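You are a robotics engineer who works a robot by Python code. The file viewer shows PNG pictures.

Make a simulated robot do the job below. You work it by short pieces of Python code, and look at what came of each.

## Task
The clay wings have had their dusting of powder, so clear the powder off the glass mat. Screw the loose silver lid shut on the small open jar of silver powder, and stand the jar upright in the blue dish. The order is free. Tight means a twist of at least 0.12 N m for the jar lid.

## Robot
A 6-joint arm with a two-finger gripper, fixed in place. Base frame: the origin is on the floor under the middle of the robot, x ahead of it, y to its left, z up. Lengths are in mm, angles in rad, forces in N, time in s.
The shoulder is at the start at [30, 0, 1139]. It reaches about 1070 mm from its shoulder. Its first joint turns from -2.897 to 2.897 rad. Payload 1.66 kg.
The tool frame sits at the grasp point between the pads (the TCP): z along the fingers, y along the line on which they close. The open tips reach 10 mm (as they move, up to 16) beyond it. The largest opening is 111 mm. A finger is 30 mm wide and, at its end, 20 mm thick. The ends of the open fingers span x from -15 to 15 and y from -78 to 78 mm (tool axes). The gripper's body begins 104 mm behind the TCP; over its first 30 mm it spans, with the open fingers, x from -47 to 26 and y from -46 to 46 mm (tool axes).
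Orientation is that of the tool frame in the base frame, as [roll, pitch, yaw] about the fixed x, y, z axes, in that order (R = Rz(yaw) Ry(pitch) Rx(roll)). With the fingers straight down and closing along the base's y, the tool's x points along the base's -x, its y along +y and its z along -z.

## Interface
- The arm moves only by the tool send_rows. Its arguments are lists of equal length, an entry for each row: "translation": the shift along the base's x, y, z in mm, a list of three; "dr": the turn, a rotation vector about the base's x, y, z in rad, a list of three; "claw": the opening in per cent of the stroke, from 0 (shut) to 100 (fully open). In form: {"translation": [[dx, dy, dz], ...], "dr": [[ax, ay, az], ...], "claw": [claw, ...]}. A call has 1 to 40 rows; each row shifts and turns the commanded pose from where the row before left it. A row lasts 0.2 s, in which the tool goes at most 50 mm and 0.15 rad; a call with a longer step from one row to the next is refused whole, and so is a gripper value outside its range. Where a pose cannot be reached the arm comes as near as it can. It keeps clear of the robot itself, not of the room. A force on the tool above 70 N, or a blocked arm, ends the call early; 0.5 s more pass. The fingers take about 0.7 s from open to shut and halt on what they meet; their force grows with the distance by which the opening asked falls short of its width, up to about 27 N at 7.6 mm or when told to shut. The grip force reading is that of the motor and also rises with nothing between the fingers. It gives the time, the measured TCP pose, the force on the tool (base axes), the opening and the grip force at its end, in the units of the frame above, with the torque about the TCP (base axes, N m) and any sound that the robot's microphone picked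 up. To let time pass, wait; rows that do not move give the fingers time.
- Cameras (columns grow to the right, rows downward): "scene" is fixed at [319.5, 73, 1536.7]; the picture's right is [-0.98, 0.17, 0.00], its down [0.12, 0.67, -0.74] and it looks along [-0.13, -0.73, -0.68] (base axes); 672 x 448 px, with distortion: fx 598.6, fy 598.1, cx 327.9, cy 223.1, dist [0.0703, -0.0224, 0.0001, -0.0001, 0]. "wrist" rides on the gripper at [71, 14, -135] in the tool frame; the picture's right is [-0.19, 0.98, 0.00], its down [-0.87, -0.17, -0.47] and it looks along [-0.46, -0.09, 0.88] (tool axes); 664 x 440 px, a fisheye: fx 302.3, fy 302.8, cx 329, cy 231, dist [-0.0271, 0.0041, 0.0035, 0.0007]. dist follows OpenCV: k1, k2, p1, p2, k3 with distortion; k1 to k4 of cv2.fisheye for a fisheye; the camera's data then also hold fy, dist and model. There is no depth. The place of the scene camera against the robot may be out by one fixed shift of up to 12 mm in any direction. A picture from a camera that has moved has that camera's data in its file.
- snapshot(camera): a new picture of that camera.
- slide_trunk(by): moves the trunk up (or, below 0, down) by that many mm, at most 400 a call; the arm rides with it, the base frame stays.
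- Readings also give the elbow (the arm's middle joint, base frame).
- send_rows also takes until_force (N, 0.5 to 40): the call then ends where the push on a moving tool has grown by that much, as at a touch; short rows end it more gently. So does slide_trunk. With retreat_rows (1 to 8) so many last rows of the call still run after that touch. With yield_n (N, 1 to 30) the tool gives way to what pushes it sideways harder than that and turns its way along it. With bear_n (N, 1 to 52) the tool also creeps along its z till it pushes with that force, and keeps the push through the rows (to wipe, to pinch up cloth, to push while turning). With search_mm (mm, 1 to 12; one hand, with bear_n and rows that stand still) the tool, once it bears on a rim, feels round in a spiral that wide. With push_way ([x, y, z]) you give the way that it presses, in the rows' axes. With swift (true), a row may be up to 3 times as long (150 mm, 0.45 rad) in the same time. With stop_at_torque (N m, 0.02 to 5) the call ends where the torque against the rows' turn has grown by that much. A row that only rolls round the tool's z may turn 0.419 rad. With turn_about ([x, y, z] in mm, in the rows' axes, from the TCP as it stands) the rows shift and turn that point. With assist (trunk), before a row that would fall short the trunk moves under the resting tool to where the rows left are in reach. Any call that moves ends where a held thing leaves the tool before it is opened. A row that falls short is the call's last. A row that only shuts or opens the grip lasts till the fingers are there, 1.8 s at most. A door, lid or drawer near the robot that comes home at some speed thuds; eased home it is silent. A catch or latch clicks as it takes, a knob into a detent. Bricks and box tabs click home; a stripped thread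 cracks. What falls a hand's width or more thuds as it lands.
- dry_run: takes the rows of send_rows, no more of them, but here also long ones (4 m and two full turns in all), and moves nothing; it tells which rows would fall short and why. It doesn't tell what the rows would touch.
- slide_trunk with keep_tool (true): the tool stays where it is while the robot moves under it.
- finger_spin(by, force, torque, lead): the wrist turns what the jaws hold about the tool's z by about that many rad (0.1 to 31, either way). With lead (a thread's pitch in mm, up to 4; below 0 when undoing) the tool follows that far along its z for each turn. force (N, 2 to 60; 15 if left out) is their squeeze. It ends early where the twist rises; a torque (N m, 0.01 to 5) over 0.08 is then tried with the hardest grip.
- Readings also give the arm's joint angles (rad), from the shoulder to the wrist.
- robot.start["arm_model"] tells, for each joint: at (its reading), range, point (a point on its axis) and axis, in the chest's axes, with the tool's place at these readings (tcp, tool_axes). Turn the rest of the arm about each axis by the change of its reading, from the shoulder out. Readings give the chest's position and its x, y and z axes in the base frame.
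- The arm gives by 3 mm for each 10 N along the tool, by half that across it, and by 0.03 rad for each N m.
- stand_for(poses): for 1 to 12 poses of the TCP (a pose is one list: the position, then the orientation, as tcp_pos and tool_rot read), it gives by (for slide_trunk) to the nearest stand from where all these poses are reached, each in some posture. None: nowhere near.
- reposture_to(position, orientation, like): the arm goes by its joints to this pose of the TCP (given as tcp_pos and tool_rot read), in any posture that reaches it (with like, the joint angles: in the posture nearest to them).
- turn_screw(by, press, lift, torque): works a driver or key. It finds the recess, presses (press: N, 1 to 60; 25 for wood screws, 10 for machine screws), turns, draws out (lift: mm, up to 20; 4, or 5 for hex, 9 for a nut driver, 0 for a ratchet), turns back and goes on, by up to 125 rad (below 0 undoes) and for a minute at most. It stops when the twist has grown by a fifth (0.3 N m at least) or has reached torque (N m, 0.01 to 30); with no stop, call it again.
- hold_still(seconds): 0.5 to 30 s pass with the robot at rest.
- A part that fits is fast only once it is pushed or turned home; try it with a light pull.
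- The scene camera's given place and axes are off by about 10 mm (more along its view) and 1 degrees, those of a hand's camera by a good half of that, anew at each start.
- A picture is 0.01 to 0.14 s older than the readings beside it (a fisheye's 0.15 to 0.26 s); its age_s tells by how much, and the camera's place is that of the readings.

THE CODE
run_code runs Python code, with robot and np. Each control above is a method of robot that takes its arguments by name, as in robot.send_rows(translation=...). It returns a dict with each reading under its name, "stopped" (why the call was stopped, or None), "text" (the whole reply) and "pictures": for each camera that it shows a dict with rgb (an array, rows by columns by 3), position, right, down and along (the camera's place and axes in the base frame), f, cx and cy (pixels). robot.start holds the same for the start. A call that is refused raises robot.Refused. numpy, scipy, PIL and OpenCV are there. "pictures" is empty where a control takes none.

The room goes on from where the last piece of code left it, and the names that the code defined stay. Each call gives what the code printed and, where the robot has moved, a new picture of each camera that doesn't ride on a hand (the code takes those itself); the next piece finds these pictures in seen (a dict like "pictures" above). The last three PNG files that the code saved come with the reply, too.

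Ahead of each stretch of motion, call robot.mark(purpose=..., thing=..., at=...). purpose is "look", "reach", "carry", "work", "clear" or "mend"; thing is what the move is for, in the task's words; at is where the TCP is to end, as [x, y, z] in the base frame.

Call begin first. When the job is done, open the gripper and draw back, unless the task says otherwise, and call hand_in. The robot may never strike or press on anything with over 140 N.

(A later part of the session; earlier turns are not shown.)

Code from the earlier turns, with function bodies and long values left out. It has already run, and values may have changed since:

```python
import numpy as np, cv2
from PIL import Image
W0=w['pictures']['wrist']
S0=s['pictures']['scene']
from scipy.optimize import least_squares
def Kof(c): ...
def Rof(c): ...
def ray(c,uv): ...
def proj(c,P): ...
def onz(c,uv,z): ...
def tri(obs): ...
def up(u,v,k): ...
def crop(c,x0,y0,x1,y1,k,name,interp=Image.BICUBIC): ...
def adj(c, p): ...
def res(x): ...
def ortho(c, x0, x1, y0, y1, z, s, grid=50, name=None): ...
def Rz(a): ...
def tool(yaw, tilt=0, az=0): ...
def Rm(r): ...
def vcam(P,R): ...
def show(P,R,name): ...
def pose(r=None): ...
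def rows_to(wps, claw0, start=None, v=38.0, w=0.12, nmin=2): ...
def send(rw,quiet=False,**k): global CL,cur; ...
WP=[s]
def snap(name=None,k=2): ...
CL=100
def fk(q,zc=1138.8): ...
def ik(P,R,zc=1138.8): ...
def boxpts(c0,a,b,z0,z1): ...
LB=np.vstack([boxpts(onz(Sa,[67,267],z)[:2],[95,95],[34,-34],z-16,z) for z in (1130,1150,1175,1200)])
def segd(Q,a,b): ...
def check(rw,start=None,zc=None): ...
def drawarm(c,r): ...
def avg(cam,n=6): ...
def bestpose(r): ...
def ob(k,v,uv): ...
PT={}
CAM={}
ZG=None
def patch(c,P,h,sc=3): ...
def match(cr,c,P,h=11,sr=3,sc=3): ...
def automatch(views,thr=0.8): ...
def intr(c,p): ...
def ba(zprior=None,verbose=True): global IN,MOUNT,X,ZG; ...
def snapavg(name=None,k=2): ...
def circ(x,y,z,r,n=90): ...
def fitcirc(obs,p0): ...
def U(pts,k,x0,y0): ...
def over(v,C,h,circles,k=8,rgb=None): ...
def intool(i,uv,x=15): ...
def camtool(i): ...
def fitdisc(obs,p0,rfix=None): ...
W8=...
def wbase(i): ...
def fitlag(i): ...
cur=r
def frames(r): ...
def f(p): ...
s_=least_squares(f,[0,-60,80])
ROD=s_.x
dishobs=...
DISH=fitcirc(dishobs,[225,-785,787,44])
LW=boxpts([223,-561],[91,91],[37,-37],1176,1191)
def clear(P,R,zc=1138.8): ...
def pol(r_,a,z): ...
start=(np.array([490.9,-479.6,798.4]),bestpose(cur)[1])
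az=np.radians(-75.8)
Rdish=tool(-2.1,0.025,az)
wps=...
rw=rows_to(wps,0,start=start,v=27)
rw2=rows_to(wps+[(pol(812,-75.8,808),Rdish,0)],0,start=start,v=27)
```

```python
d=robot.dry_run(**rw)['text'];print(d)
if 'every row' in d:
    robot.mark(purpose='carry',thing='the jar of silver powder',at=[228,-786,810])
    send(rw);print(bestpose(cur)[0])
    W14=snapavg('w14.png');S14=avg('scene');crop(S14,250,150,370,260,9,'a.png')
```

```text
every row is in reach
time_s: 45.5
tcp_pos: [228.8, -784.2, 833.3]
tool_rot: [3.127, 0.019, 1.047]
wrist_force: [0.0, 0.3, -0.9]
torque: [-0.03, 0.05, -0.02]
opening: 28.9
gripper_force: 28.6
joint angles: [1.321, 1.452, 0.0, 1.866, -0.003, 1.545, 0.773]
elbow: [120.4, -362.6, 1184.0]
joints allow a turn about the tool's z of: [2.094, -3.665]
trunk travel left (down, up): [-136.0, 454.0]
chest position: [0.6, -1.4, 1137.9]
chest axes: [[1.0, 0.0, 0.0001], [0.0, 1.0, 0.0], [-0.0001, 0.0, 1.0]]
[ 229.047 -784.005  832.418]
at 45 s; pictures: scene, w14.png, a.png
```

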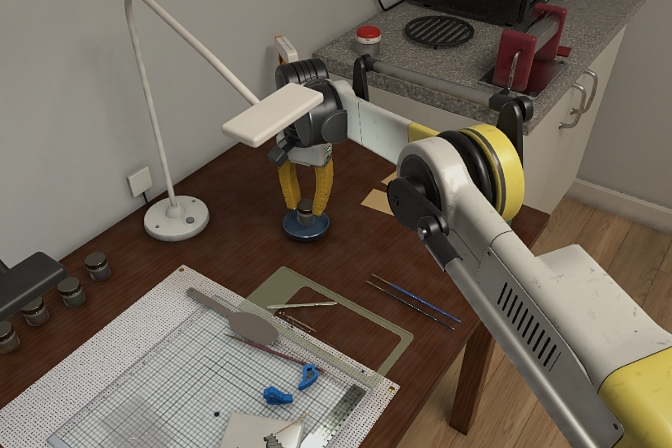

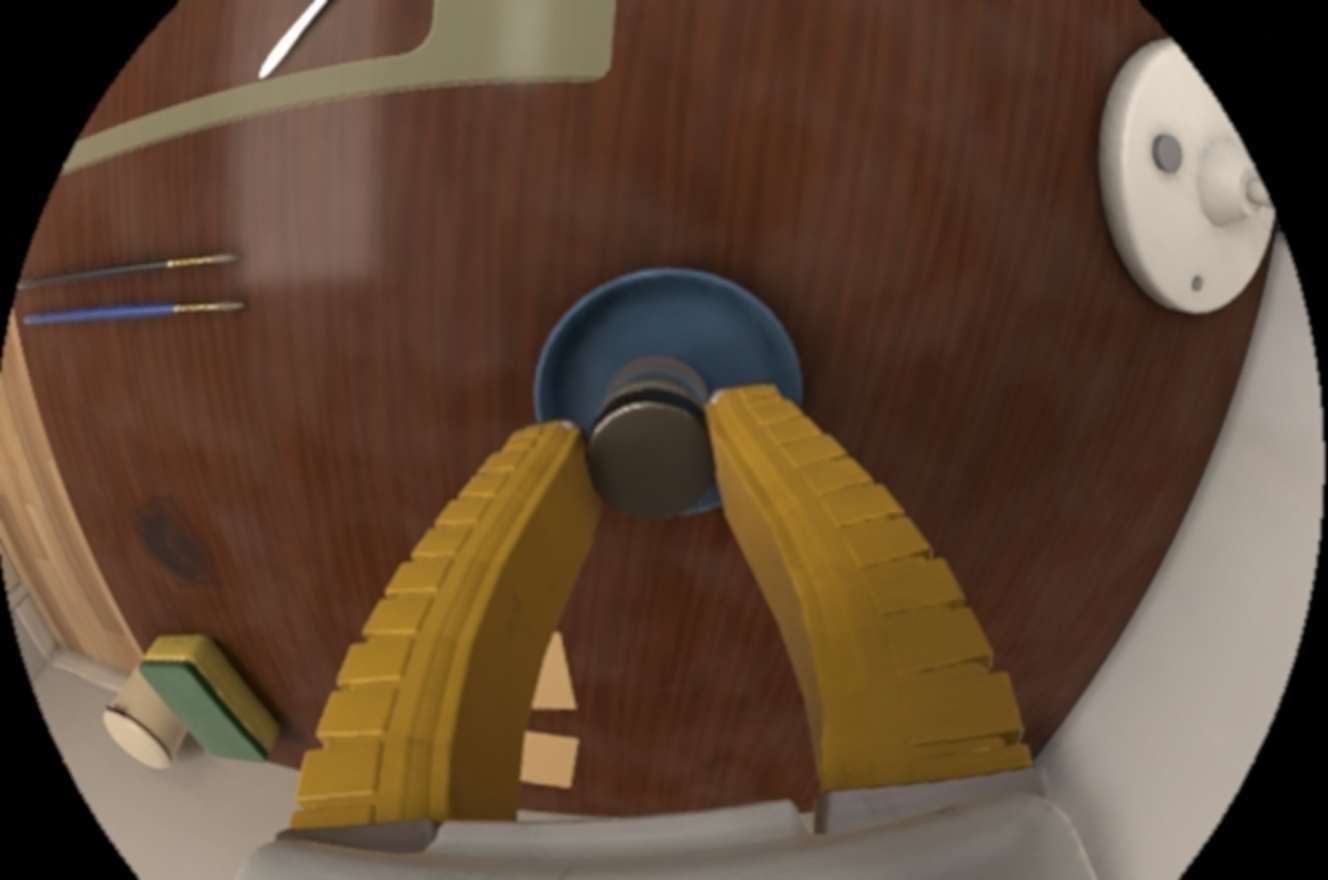

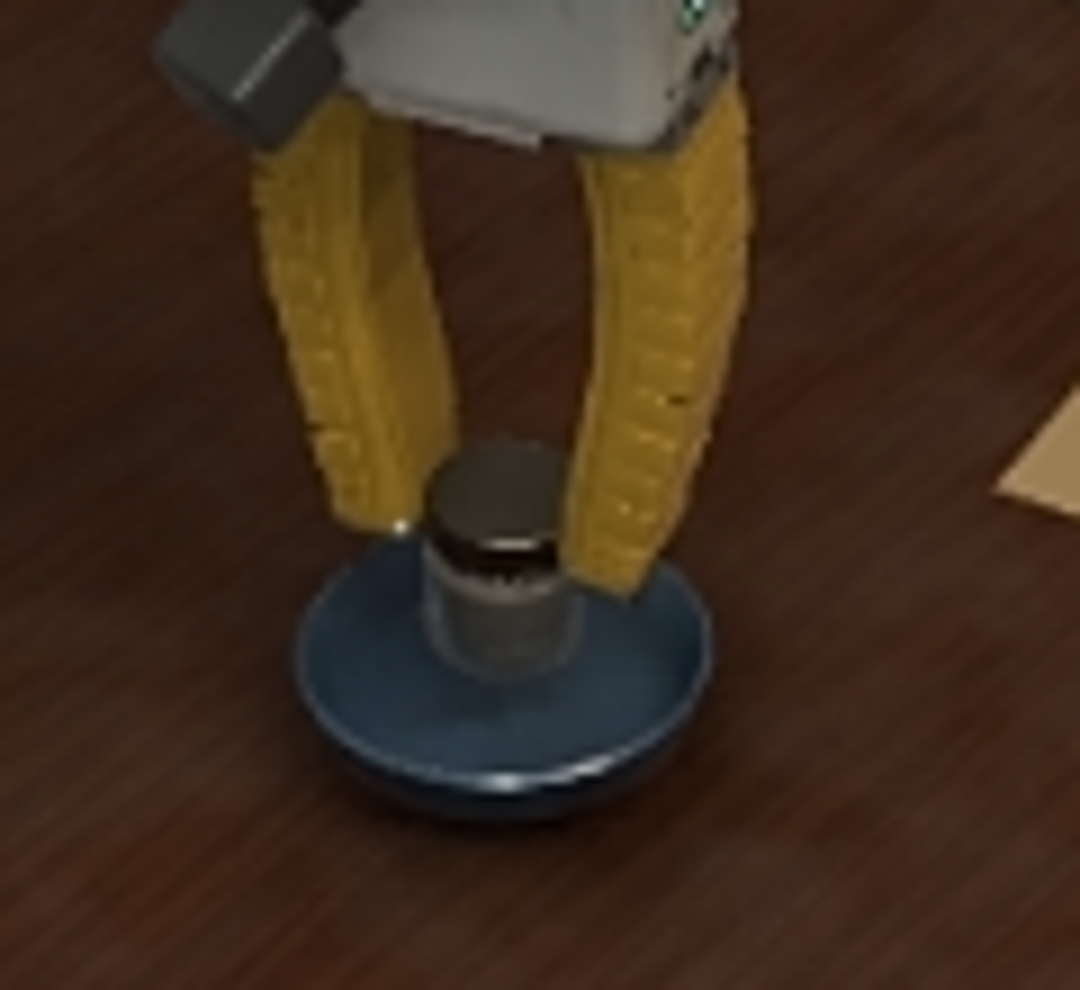

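```python
print(onz(CAM[14],U([(535,385),(560,320),(610,281),(670,268),(730,282),(780,325),(803,385)],2,0,0),DISH[2]))
D2=fitcirc(dishobs[:1]+[(14,U([(537,385),(562,321),(611,283),(670,270),(729,284),(778,326),(801,385),(695,511)],2,0,0))],DISH)
cur=robot.slide_trunk(by=-27,until_force=2.5);print(cur['text'])
W15=snapavg('w15.png');S15=avg('scene');crop(S15,250,150,370,260,9,'a.png')
```

```text
[[ 203.996 -755.694  786.466]
 [ 225.593 -745.562  786.466]
 [ 245.653 -746.934  786.466]
 [ 262.032 -755.995  786.466]
 [ 273.218 -771.345  786.466]
 [ 276.845 -792.593  786.466]
 [ 270.5   -814.37   786.466]]
[ 232.337 -789.567  787.74    44.   ] rms px 0.69
time_s: 47.8
tcp_pos: [227.6, -784.6, 810.9]
tool_rot: [3.127, 0.019, 1.047]
wrist_force: [0.8, -0.4, 1.3]
torque: [0.0, 0.04, -0.01]
opening: 28.9
gripper_force: 29.0
joint angles: [1.323, 1.454, 0.0, 1.864, -0.003, 1.545, 0.773]
elbow: [123.3, -361.2, 1160.0]
trunk travel left (down, up): [-113.0, 477.0]
chest position: [0.3, -0.1, 1115.7]
chest axes: [[1.0, 0.0, 0.0], [0.0, 1.0, 0.0], [0.0, 0.0, 1.0]]
stopped: the force on the tool changed by as much as was asked; the commanded pose is now the measured one
at 48 s; pictures: scene, w15.png, a.png
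```

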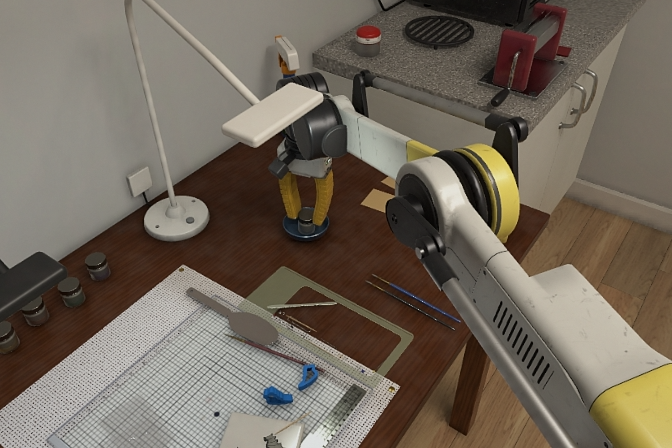

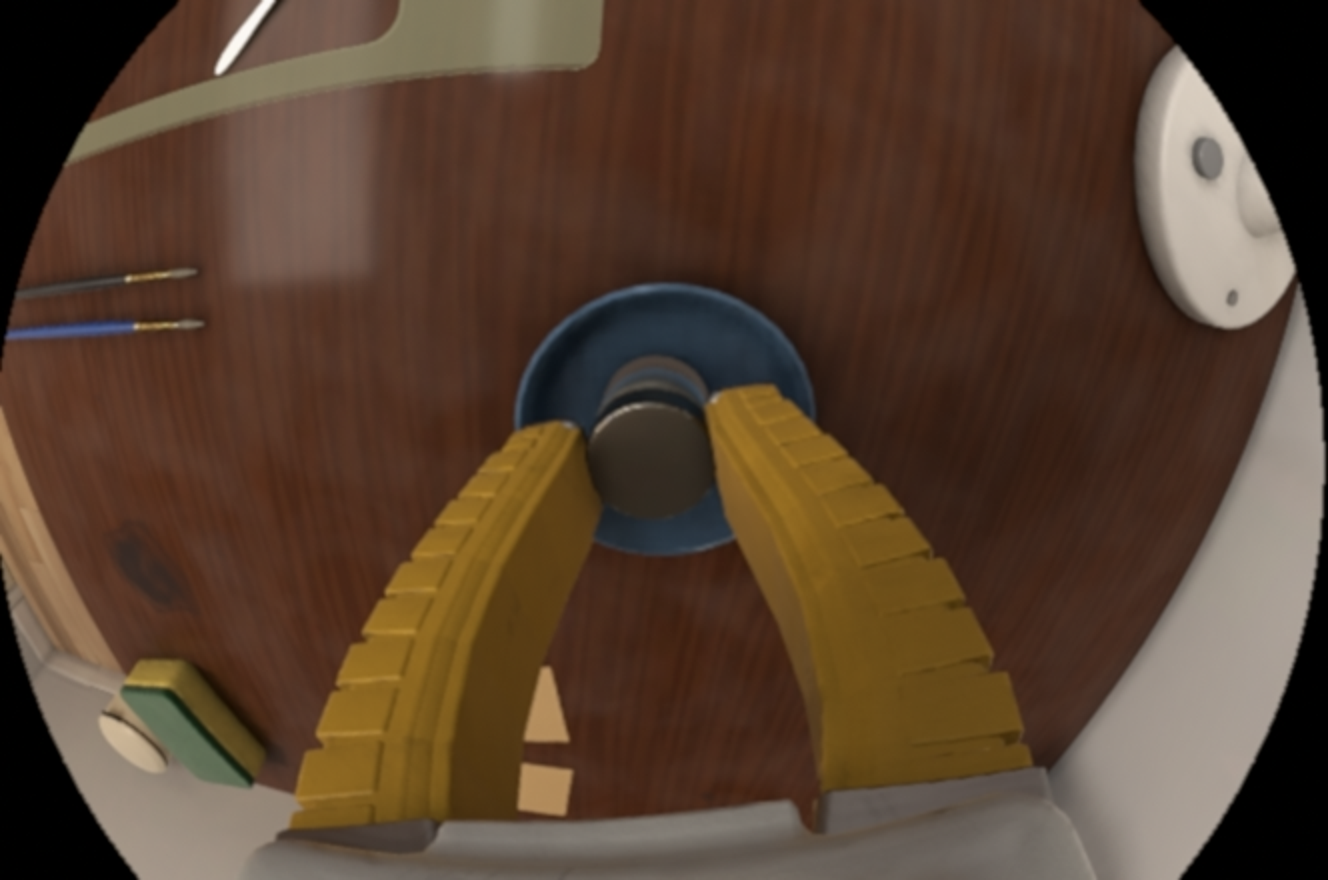

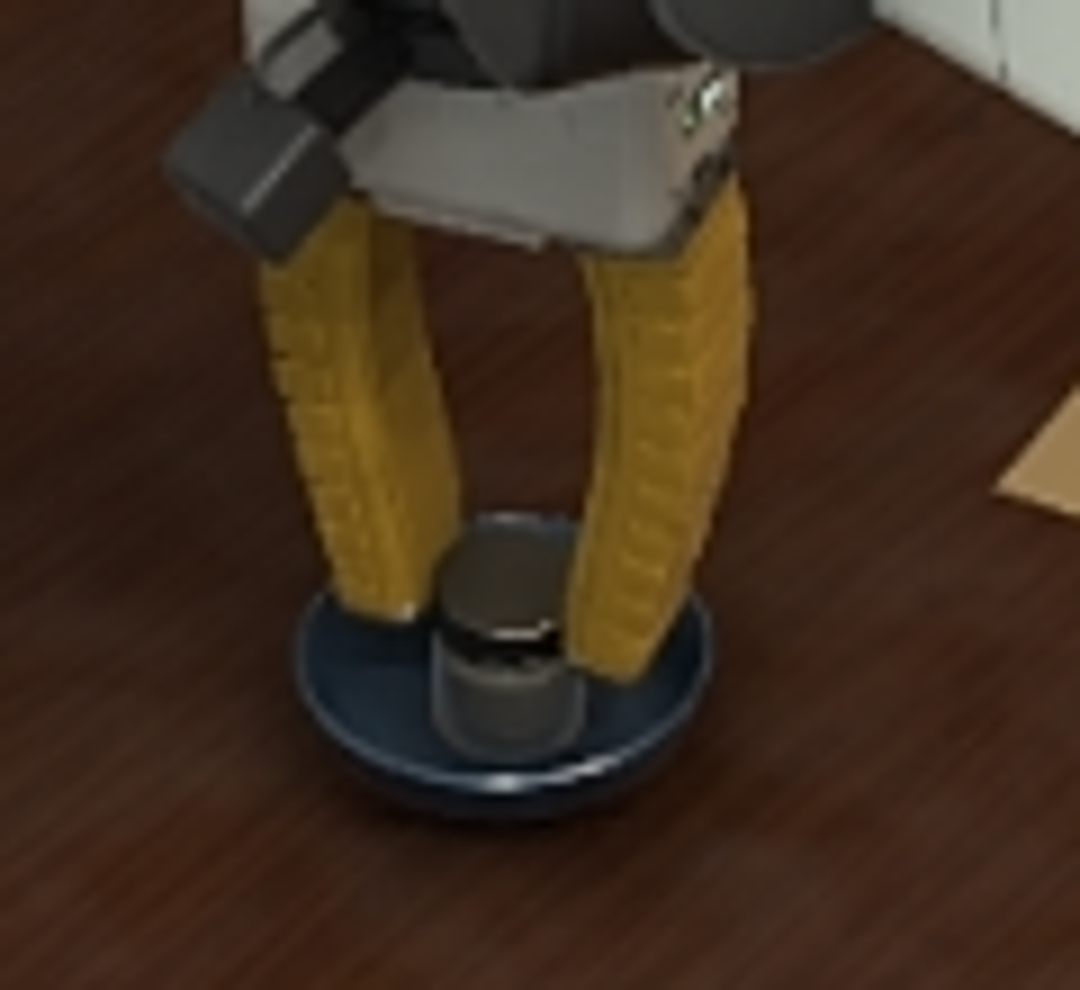

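```python
cS=U([(275,128),(670,205),(583,566),(170,478)],12,460,185)
c0=U([(172,370),(98,342),(100,268),(173,288)],2,0,0)
c14=U([(268,763),(212,755),(137,662),(184,664)],2,0,0)
SP=[]
for a,b,c in zip(cS,c0,c14):
    p,e=tri([(CAM['S'],a),(CAM[0],b),(CAM[14],c)]);SP.append(p);print(p,e)
SP=np.array(SP);print(SP.mean(0))
for v,c in (('S',cS),(0,c0)):
    Q=onz(CAM[v],c,SP[:,2].mean());d=(Q[3]-Q[0]+Q[2]-Q[1])/2;w_=(Q[0]-Q[1]+Q[3]-Q[2])/2;print(Q.mean(0),np.linalg.norm(d),np.arctan2(d[1],d[0]),np.linalg.norm(w_),np.arctan2(w_[1],w_[0])+np.pi/2)
for z in (860,900,940):print('counter corner',onz(CAM['S'],up(1590,360,3),z),'crank',onz(CAM['S'],up(1485,310,3),z+20))
crop(W0,35,120,115,195,10,'a.png');crop(W14,55,305,150,395,8,'b.png')
```

```text
[-100.378 -773.914  796.727] [26.9, 43.5, 23.4]
[-150.487 -758.437  816.626] [25.4, 20.8, 10.7]
[-157.934 -700.5    802.071] [20.0, 41.9, 23.3]
[-119.357 -723.33   772.195] [30.3, 26.5, 8.1]
[-132.039 -739.045  796.905]
[-134.736 -743.7    796.905] 95.24304739584034 1.0507797048914398 63.82242024736522 1.073562146451249
[-136.294 -740.707  796.905] 66.35985179541191 2.5796300984702834 97.85810473081835 2.6103010791141825
counter corner [-281.773 -959.723  860.   ] crank [ -218.029 -1008.138   880.   ]
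counter corner [-246.994 -899.005  900.   ] crank [-186.019 -942.712  920.   ]
counter corner [-212.214 -838.286  940.   ] crank [-154.009 -877.287  960.   ]
at 48 s; pictures: a.png, b.png
```

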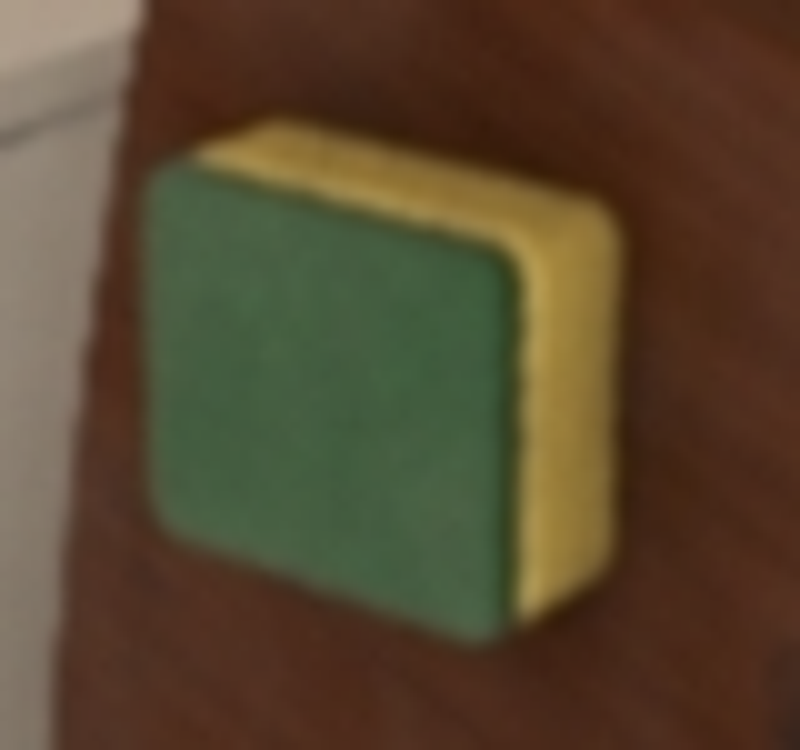

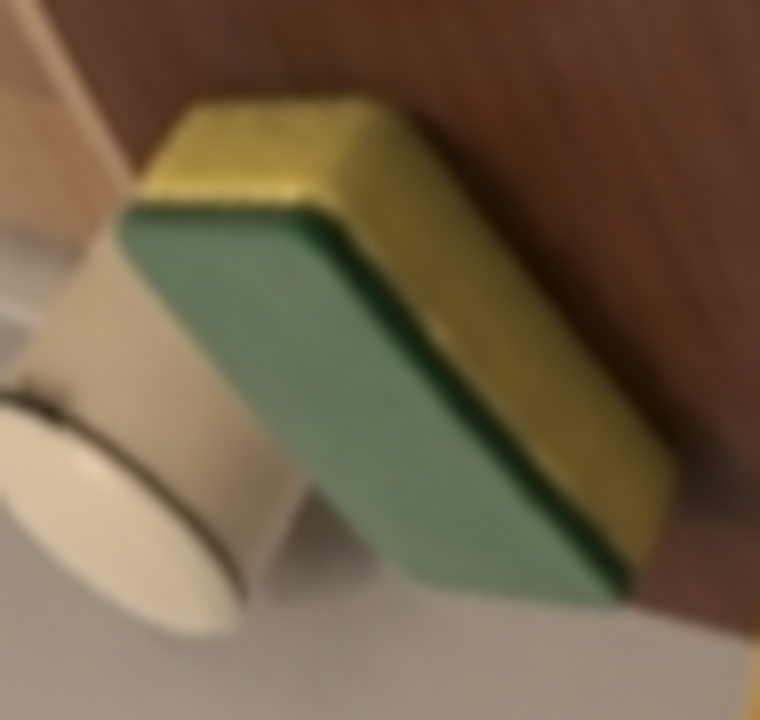

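```python
c0=U([(505,655),(145,535),(140,155),(512,252)],10,35,120)
SP=np.array([tri([(CAM['S'],a),(CAM[0],b),(CAM[14],c)])[0] for a,b,c in zip(cS,c0,c14)]);print(SP)
P,R=bestpose(cur)
robot.mark(purpose='clear',thing='the jar of silver powder',at=[226,-783,834])
wps=[(P+[-1,1.5,24],R,52),([170,-776,848],tool(-2.09,.015,az),60),([-60,-750,846],tool(-2.09),80),([-135,-742,826],tool(-2.09),80)]
rw=rows_to(wps[1:],52,start=(wps[0][0],R),v=36);print(check(rw,(wps[0][0],R)))
send(dict(translation=[[0,0,0],[0,0,0],[-.4,.6,10],[-.6,.9,14]],dr=[[0,0,0]]*4,claw=[34,50,52,52]))
robot.mark(purpose='reach',thing='the sponge',at=[-135,-742,785])
print(robot.dry_run(**rw)['text'])
send(rw);print(bestpose(cur)[0])
W16=snapavg('w16.png');S16=avg('scene');crop(S16,250,150,370,260,9,'a.png')
```

```text
[[-100.434 -774.312  797.   ]
 [-148.078 -757.529  817.986]
 [-157.041 -700.614  803.246]
 [-118.606 -723.455  772.844]]
[[27, 224], [37, 237], [57, 253], [80, 269], [104, 286], [129, 302], [154, 319], [179, 335], [203, 351], [214, 367], [220, 380], [223, 387]]
time_s: 50.0
tcp_pos: [225.6, -783.0, 834.1]
tool_rot: [3.127, 0.019, 1.047]
wrist_force: [-0.2, -0.2, -0.2]
torque: [0.02, 0.0, 0.01]
opening: 59.2
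gripper_force: 0.5
joint angles: [1.323, 1.405, 0.0, 1.847, -0.003, 1.545, 0.773]
elbow: [119.4, -358.2, 1176.5]
joints allow a turn about the tool's z of: [2.094, -3.665]
trunk travel left (down, up): [-113.0, 477.0]
chest position: [0.3, -0.2, 1115.7]
chest axes: [[1.0, 0.0, 0.0], [0.0, 1.0, 0.0001], [0.0, -0.0001, 1.0]]
every row is in reach
time_s: 53.0
tcp_pos: [-135.1, -740.1, 821.5]
tool_rot: [-3.141, 0.0, 1.053]
wrist_force: [-0.4, 0.4, 0.0]
torque: [0.02, 0.01, 0.04]
opening: 88.9
gripper_force: 0.9
joint angles: [1.789, 1.244, 0.0, 2.061, 0.0, 1.573, 0.298]
elbow: [-45.9, -349.2, 1236.2]
joints allow a turn about the tool's z of: [2.618, -3.316]
trunk travel left (down, up): [-113.0, 477.0]
chest position: [0.4, -0.1, 1115.7]
chest axes: [[1.0, -0.0001, -0.0001], [0.0001, 1.0, 0.0], [0.0001, 0.0, 1.0]]
[-134.607 -740.567  822.526]
at 53 s; pictures: scene, w16.png, a.png
```

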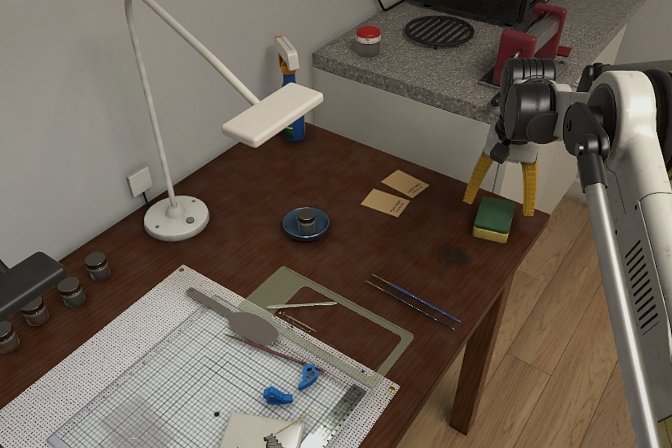

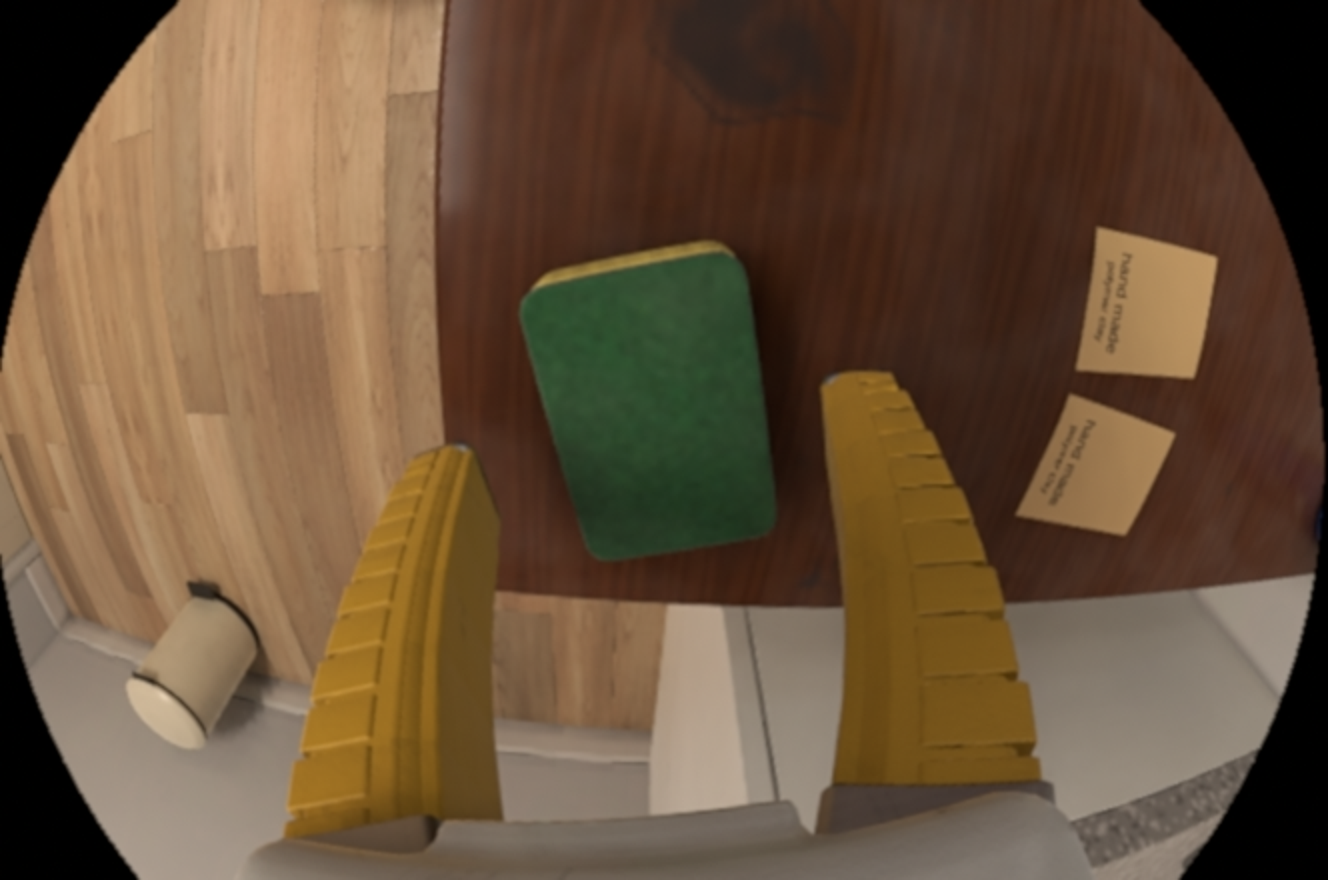

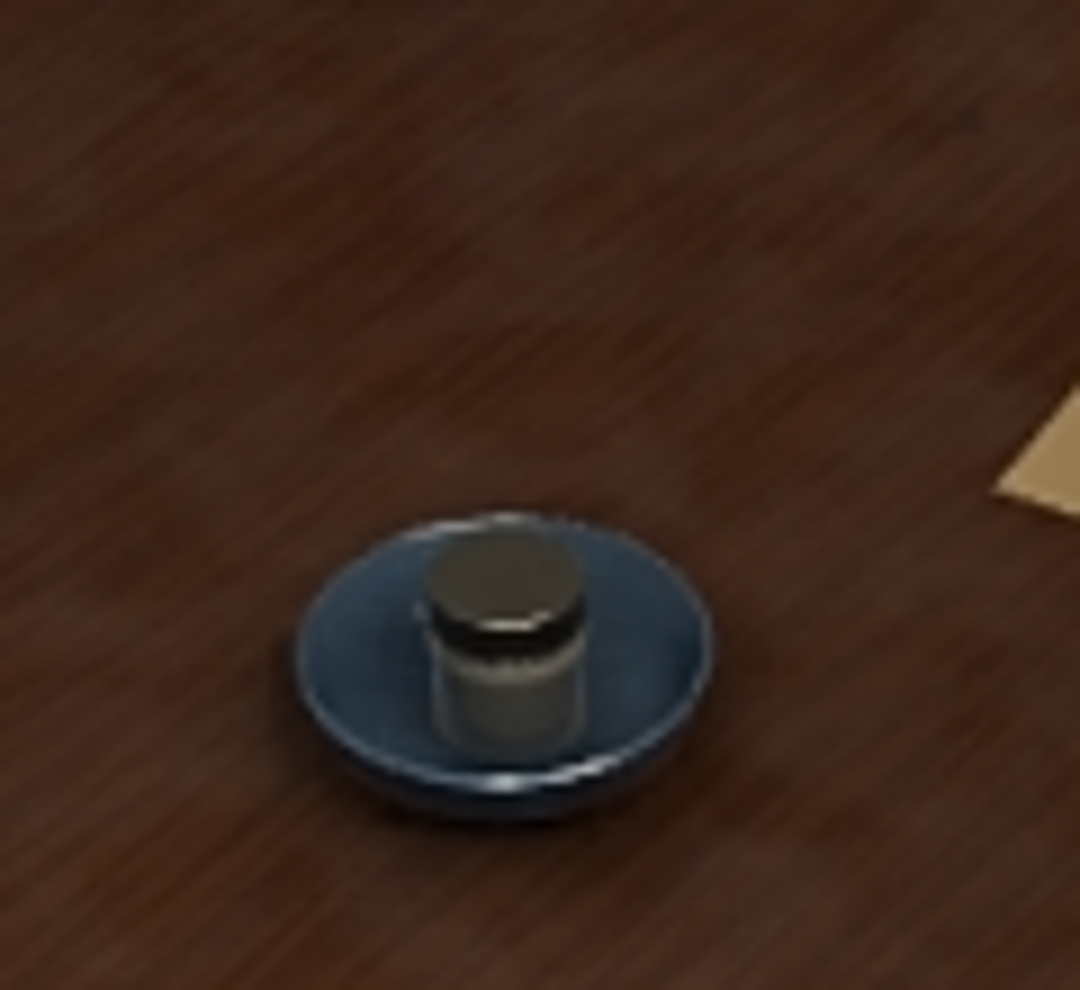

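```python
SB=avg('scene',16)
c16=U([(778,535),(592,565),(516,296),(743,247)],2,0,0)
print([tri([(CAM['S'],a),(CAM[16],b)]) for a,b in zip(cS,c16)])
print('cards',onz(CAM[16],U([(1017,515),(1077,371),(1098,227)],2,0,0),765),PT['card1'],PT['card2'],PT['card2b'])
Q=onz(CAM[16],c16,797);d=(Q[3]-Q[0]+Q[2]-Q[1])/2;w_=(Q[0]-Q[1]+Q[3]-Q[2])/2;print(Q.mean(0),np.linalg.norm(d),np.arctan2(d[1],d[0]),np.linalg.norm(w_),np.arctan2(w_[1],w_[0])+np.pi/2)
def cam_with(v,rgb): d=dict(CAM[v]);d['rgb']=rgb;return d
def pmap(c,box=(400,660,-520,-260),s_=1.7):
    im=ortho(c,*box,ZG+2.5,s_,grid=0);g=cv2.cvtColor(im,cv2.COLOR_RGB2GRAY).astype(np.float32);g=cv2.GaussianBlur(g,(0,0),3.2*s_)
    m=np.percentile(g[g>60],85);o_=cv2.applyColorMap(np.clip((g/m-.62)/.45*255,0,255).astype(np.uint8),cv2.COLORMAP_VIRIDIS)[:,:,::-1].copy()
    for gx in range(int(np.ceil(box[0]/50)*50),box[1],50):
        for gy in range(int(np.ceil(box[2]/50)*50),box[3],50):
            cv2.drawMarker(o_,(int((gx-box[0])*s_),int((box[3]-gy)*s_)),(255,0,0),cv2.MARKER_CROSS,7)
            cv2.putText(o_,str(gx),(int((gx-box[0])*s_)-12,12),0,.4,(255,255,255));cv2.putText(o_,str(gy),(2,int((box[3]-gy)*s_)+4),0,.4,(255,255,255))
    return o_
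Image.fromarray(np.vstack([np.hstack([pmap(c) for c in cs]) for cs in ((cam_with('S',SB['rgb']),CAM[1],CAM[2]),(CAM[8],CAM[11],CAM[12]))])).save('a.png')
Image.fromarray(np.hstack([ortho(CAM[v],400,660,-520,-260,ZG+2.5,2.6) for v in (8,12)])).save('b.png')
Image.fromarray(np.hstack([ortho(c,150,680,-670,-150,ZG+2.5,1.3) for c in (cam_with('S',SB['rgb']),CAM[10])])).save('c.png')
```

```text
[(array([-128.029, -796.033,  800.5  ]), [0.1, 0.1]), (array([-183.074, -765.06 ,  800.771]), [0.8, 0.8]), (array([-137.412, -685.562,  798.413]), [0.6, 0.6]), (array([ -81.66 , -715.804,  798.938]), [0.6, 0.6])]
cards [[ -47.843 -889.465  765.   ]
 [   6.347 -844.673  765.   ]
 [  44.232 -797.26   765.   ]] [ -49.94  -892.431  764.146] [  42.636 -798.851  764.261] [ 108.303 -853.92   764.118]
[-132.943 -741.871  797.   ] 94.36893218045371 1.0435348417841794 63.96243150106529 1.0609689645306806
at 53 s; pictures: a.png, b.png, c.png
```

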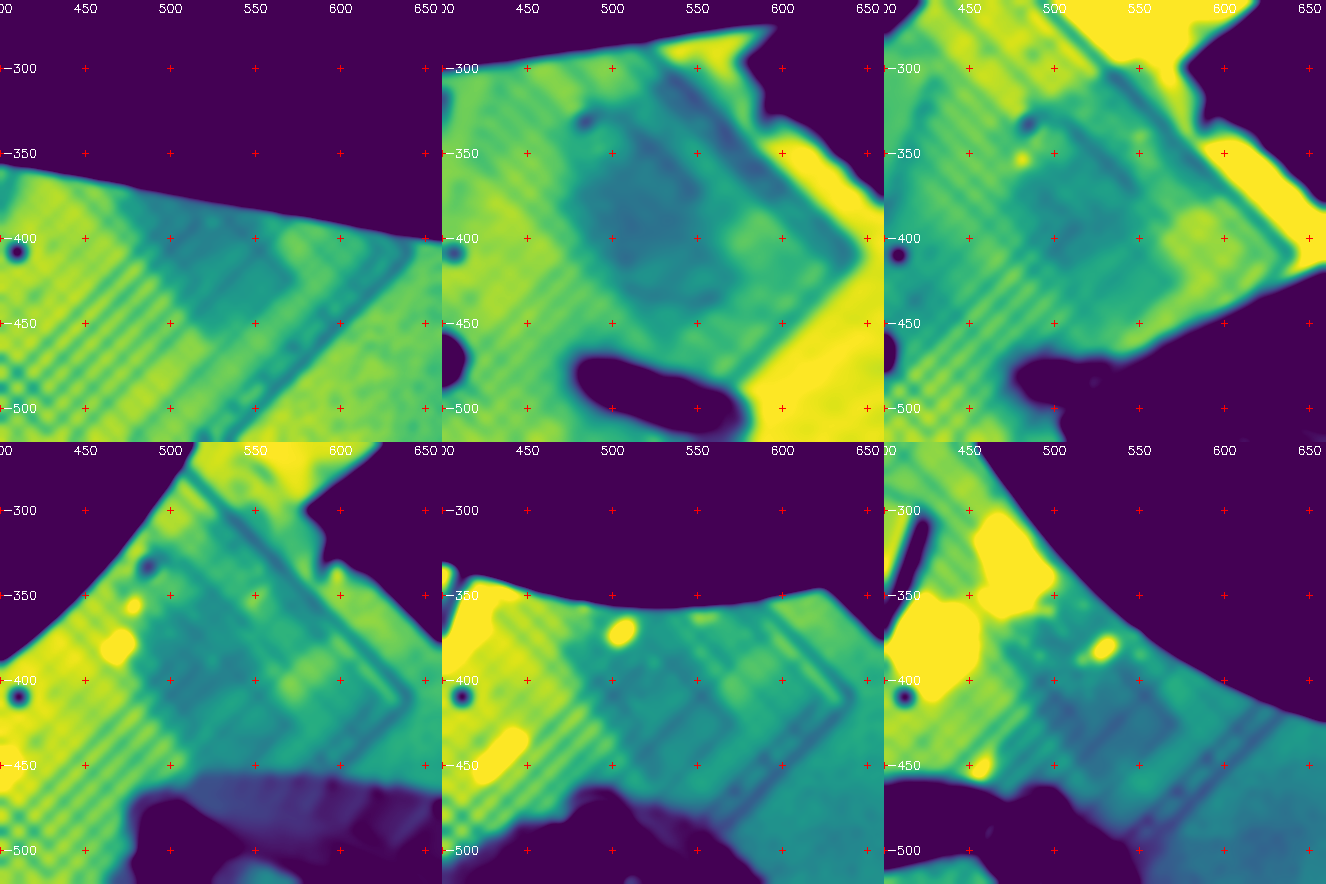

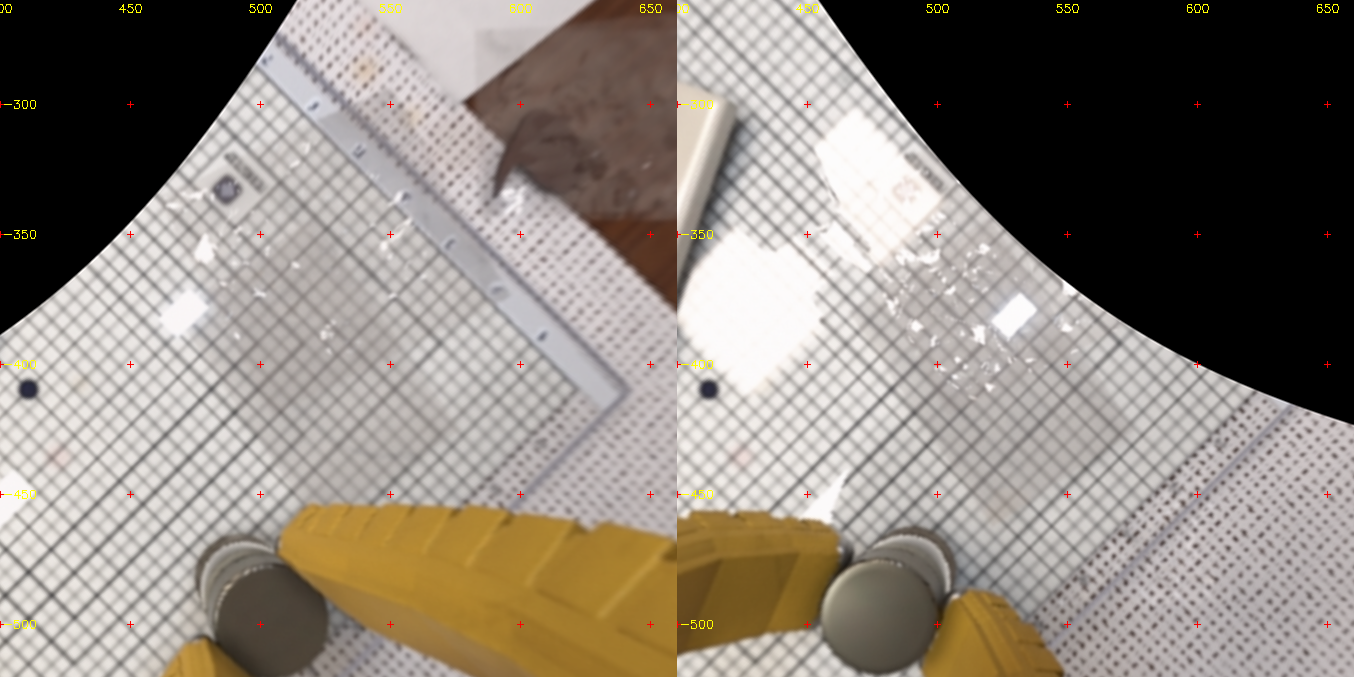

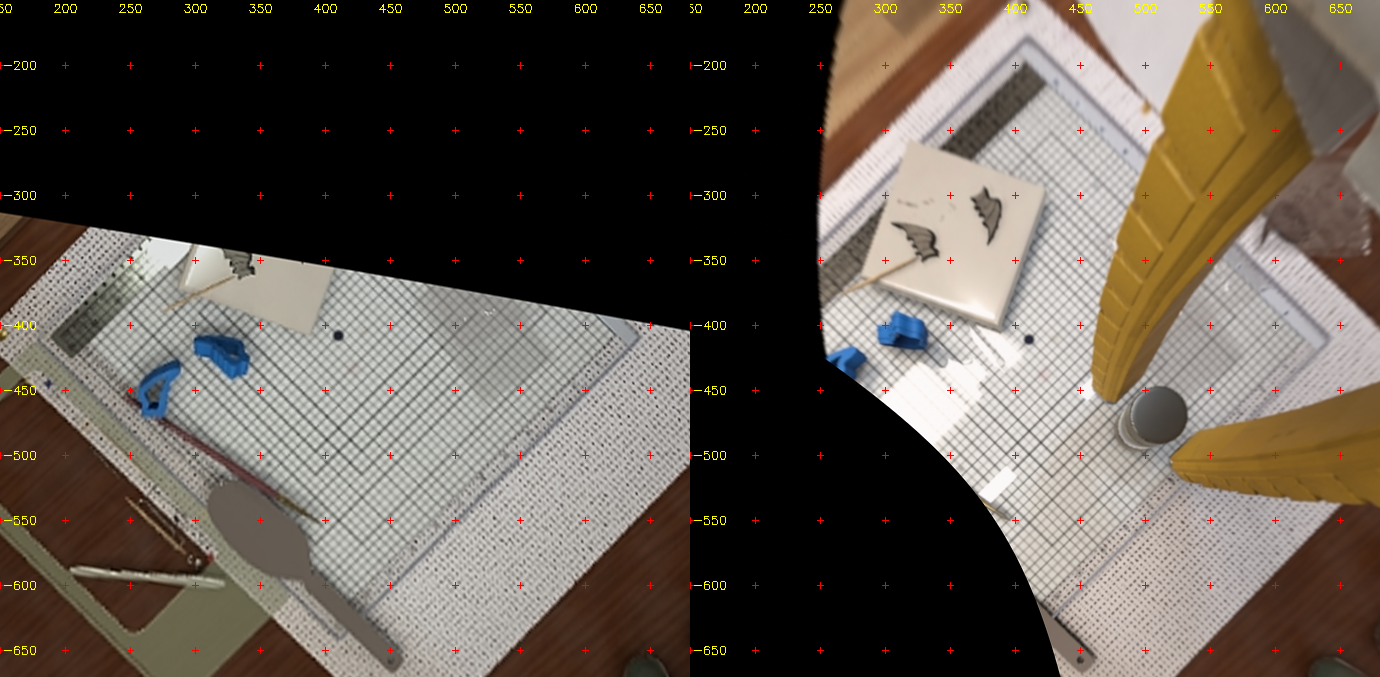

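```python
def uw(u,w_,z): return np.array([(u+w_)/2**.5,(w_-u)/2**.5,z])
def touw(P): P=np.array(P);return np.array([(P[...,0]-P[...,1])/2**.5,(P[...,0]+P[...,1])/2**.5,P[...,2]]).T
def orthouw(c,u0,u1,w0,w1,z,s_,grid=20):
    us=np.arange(u1,u0,-1/s_);ws=np.arange(w1,w0,-1/s_);Wg,Ug=np.meshgrid(ws,us)
    uv=proj(c,uw(Ug.ravel(),Wg.ravel(),np.full(Ug.size,z)).T).astype(np.float32)
    im=cv2.remap(c['rgb'],uv[:,0].reshape(Ug.shape),uv[:,1].reshape(Ug.shape),cv2.INTER_CUBIC)
    return gridon(im,u0,u1,w0,w1,s_,grid) if grid else im
def gridon(im,u0,u1,w0,w1,s_,grid):
    im=np.ascontiguousarray(im)
    for a in np.arange(np.ceil(u0/grid)*grid,u1,grid):
        cv2.putText(im,str(int(a)),(2,int((u1-a)*s_)+4),0,.4,(255,0,0))
        for b in np.arange(np.ceil(w0/grid)*grid,w1,grid):
            cv2.circle(im,(int((w1-b)*s_),int((u1-a)*s_)),1,(255,0,0),-1);cv2.putText(im,str(int(b)),(int((w1-b)*s_)-10,12),0,.4,(255,0,0))
    return im
Image.fromarray(orthouw(cam_with('S',SB['rgb']),500,720,-280,220,1188,2.6)).save('a.png')
print('bases',touw(onz(CAM[1],up(686,590,2),785)),touw(onz(CAM[8],up(1075,745,2),785)),touw(onz(CAM['S'],up(527,648,3),785)),touw(onz(CAM[14],up(1225,182,2),785)))
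def enh(c,box=(540,760,0,200),s_=2.2):
    im=orthouw(c,*box,ZG+2.5,s_,0);g=cv2.cvtColor(im,cv2.COLOR_RGB2GRAY);g=cv2.morphologyEx(g,cv2.MORPH_CLOSE,np.ones((15,15),np.uint8)).astype(np.float32);g=cv2.GaussianBlur(g,(0,0),3)
    m=np.percentile(g[g>60],80);return gridon(np.repeat(np.clip((g/m-.7)/.38*255,0,255).astype(np.uint8)[:,:,None],3,2),*box,s_,20)
Image.fromarray(np.vstack([np.hstack([enh(c) for c in cs]) for cs in ((cam_with('S',SB['rgb']),CAM[1],CAM[2]),(CAM[8],CAM[11],CAM[12]))])).save('b.png')
for z in (1130,1150,1170,1188,1210,1240):
    LB=boxpts(onz(CAM['S'],[67,267],z)[:2],[95,95],[34,-34],z-15,z)
    print(z,touw(LB[2]).round(),(proj(CAM[1],onz(CAM['S'],[38.5,250.5],z)-[0,0,13])*2).round(),[[clear(uw(u,87,792),tool(0),zc)[1] for u in (590,620,650,680,700,720)] for zc in (1115,1003)])
```

```text
bases [951.305 254.524 785.   ] [942.683 250.287 785.   ] [ 943.038 -262.118  785.   ] [ 955.584 -265.696  785.   ]
1130 [ 619.  101. 1130.] [649. 834.] [[41, 35, 35, 35, 22, 12], [41, 35, 35, 35, 28, 19]]
1150 [ 597.  109. 1150.] [667. 865.] [[55, 55, 53, 35, 25, 17], [55, 55, 55, 44, 35, 28]]
1170 [ 575.  118. 1170.] [686. 896.] [[75, 70, 52, 37, 29, 23], [75, 75, 64, 51, 44, 38]]
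1188 [ 556.  126. 1188.] [704. 924.] [[86, 68, 52, 40, 34, 29], [93, 83, 69, 57, 52, 48]]
1210 [ 532.  136. 1210.] [726. 960.] [[82, 67, 54, 45, 41, 38], [102, 87, 75, 67, 62, 60]]
1240 [ 499.  149. 1240.] [ 759. 1008.] [[79, 68, 59, 54, 52, 51], [106, 95, 86, 80, 78, 77]]
at 53 s; pictures: a.png, b.png
```

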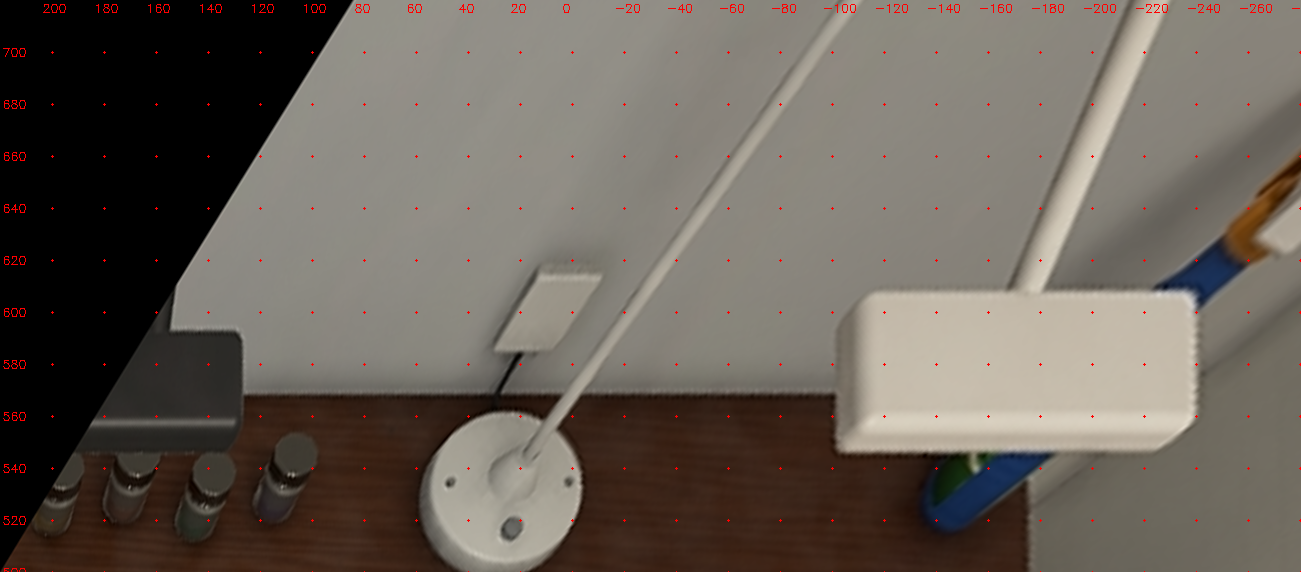

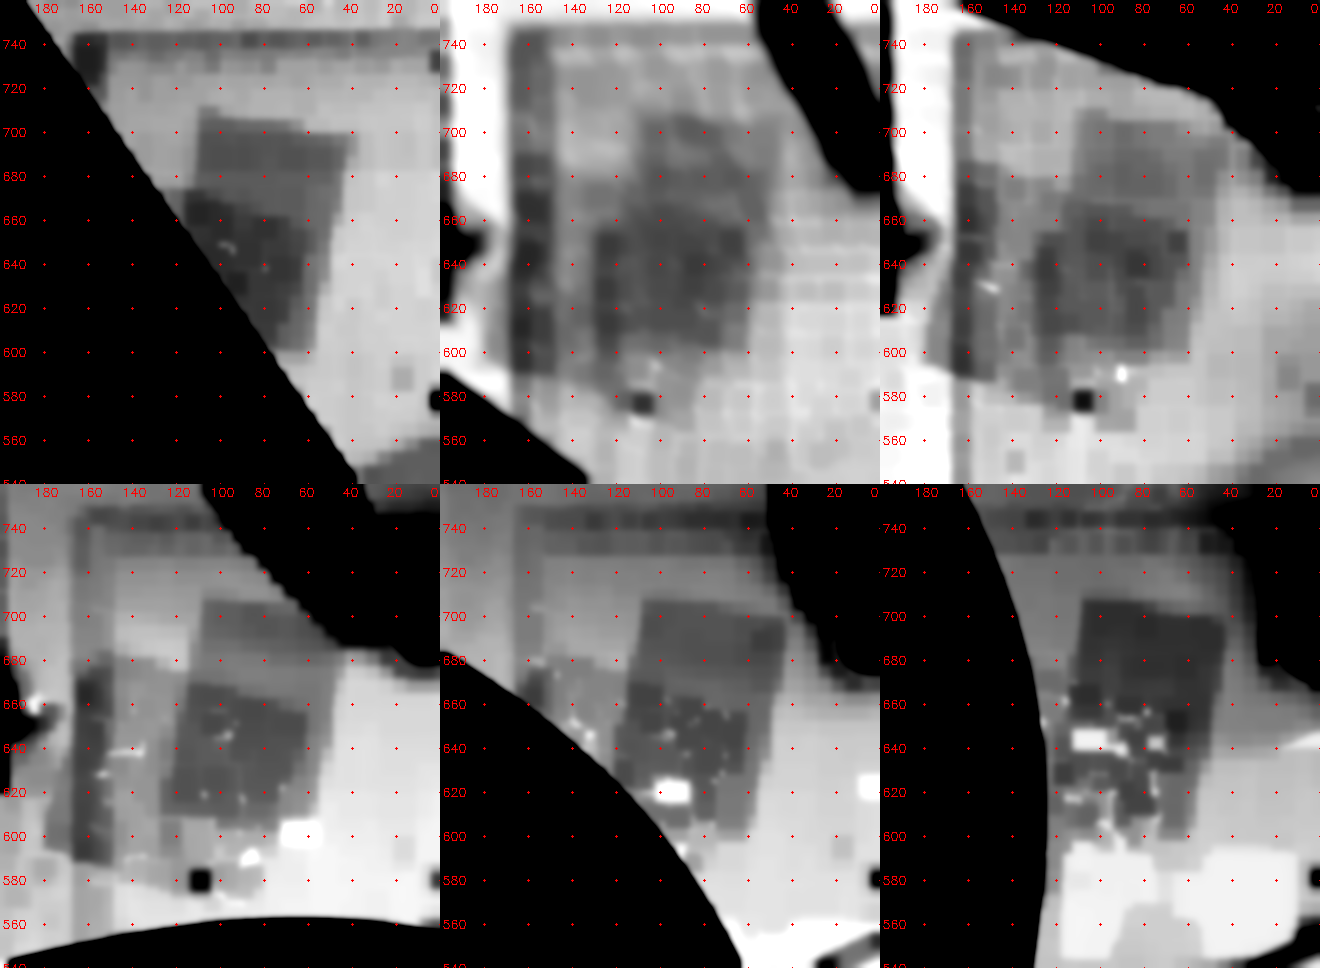

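```python
LB=np.vstack([boxpts(onz(CAM['S'],[67,267],z)[:2],[95,95],[34,-34],z-15,z) for z in (1140,1165,1188,1210)])
rw=rows_to([([-132.7,-741.3,785.5],tool(-2.09),76)],CL,start=bestpose(cur),v=14)
for c_ in (62,45,0): rw['translation'].append([0,0,0]);rw['dr'].append([0,0,0]);rw['claw'].append(c_)
send(rw);print(bestpose(cur)[0]);GR=bestpose(cur)
W17=snapavg('w17.png');S17=avg('scene');crop(S17,440,160,560,270,9,'a.png')
```

```text
time_s: 56.5
tcp_pos: [-132.6, -742.5, 788.3]
tool_rot: [-3.139, 0.0, 1.046]
wrist_force: [-0.1, -0.1, 2.5]
mean force: [-0.12, -0.11, 1.29]
torque: [-0.03, 0.01, -0.03]
opening: 17.8
gripper_force: 22.2
joint angles: [1.785, 1.311, 0.0, 2.098, -0.002, 1.571, 0.311]
elbow: [-47.7, -356.2, 1209.4]
joints allow a turn about the tool's z of: [2.618, -3.316]
trunk travel left (down, up): [-113.0, 477.0]
chest position: [0.3, -0.0, 1115.7]
chest axes: [[1.0, 0.0, 0.0], [0.0, 1.0, -0.0001], [0.0, 0.0001, 1.0]]
[-132.315 -742.748  788.141]
at 56 s; pictures: scene, w17.png, a.png
```

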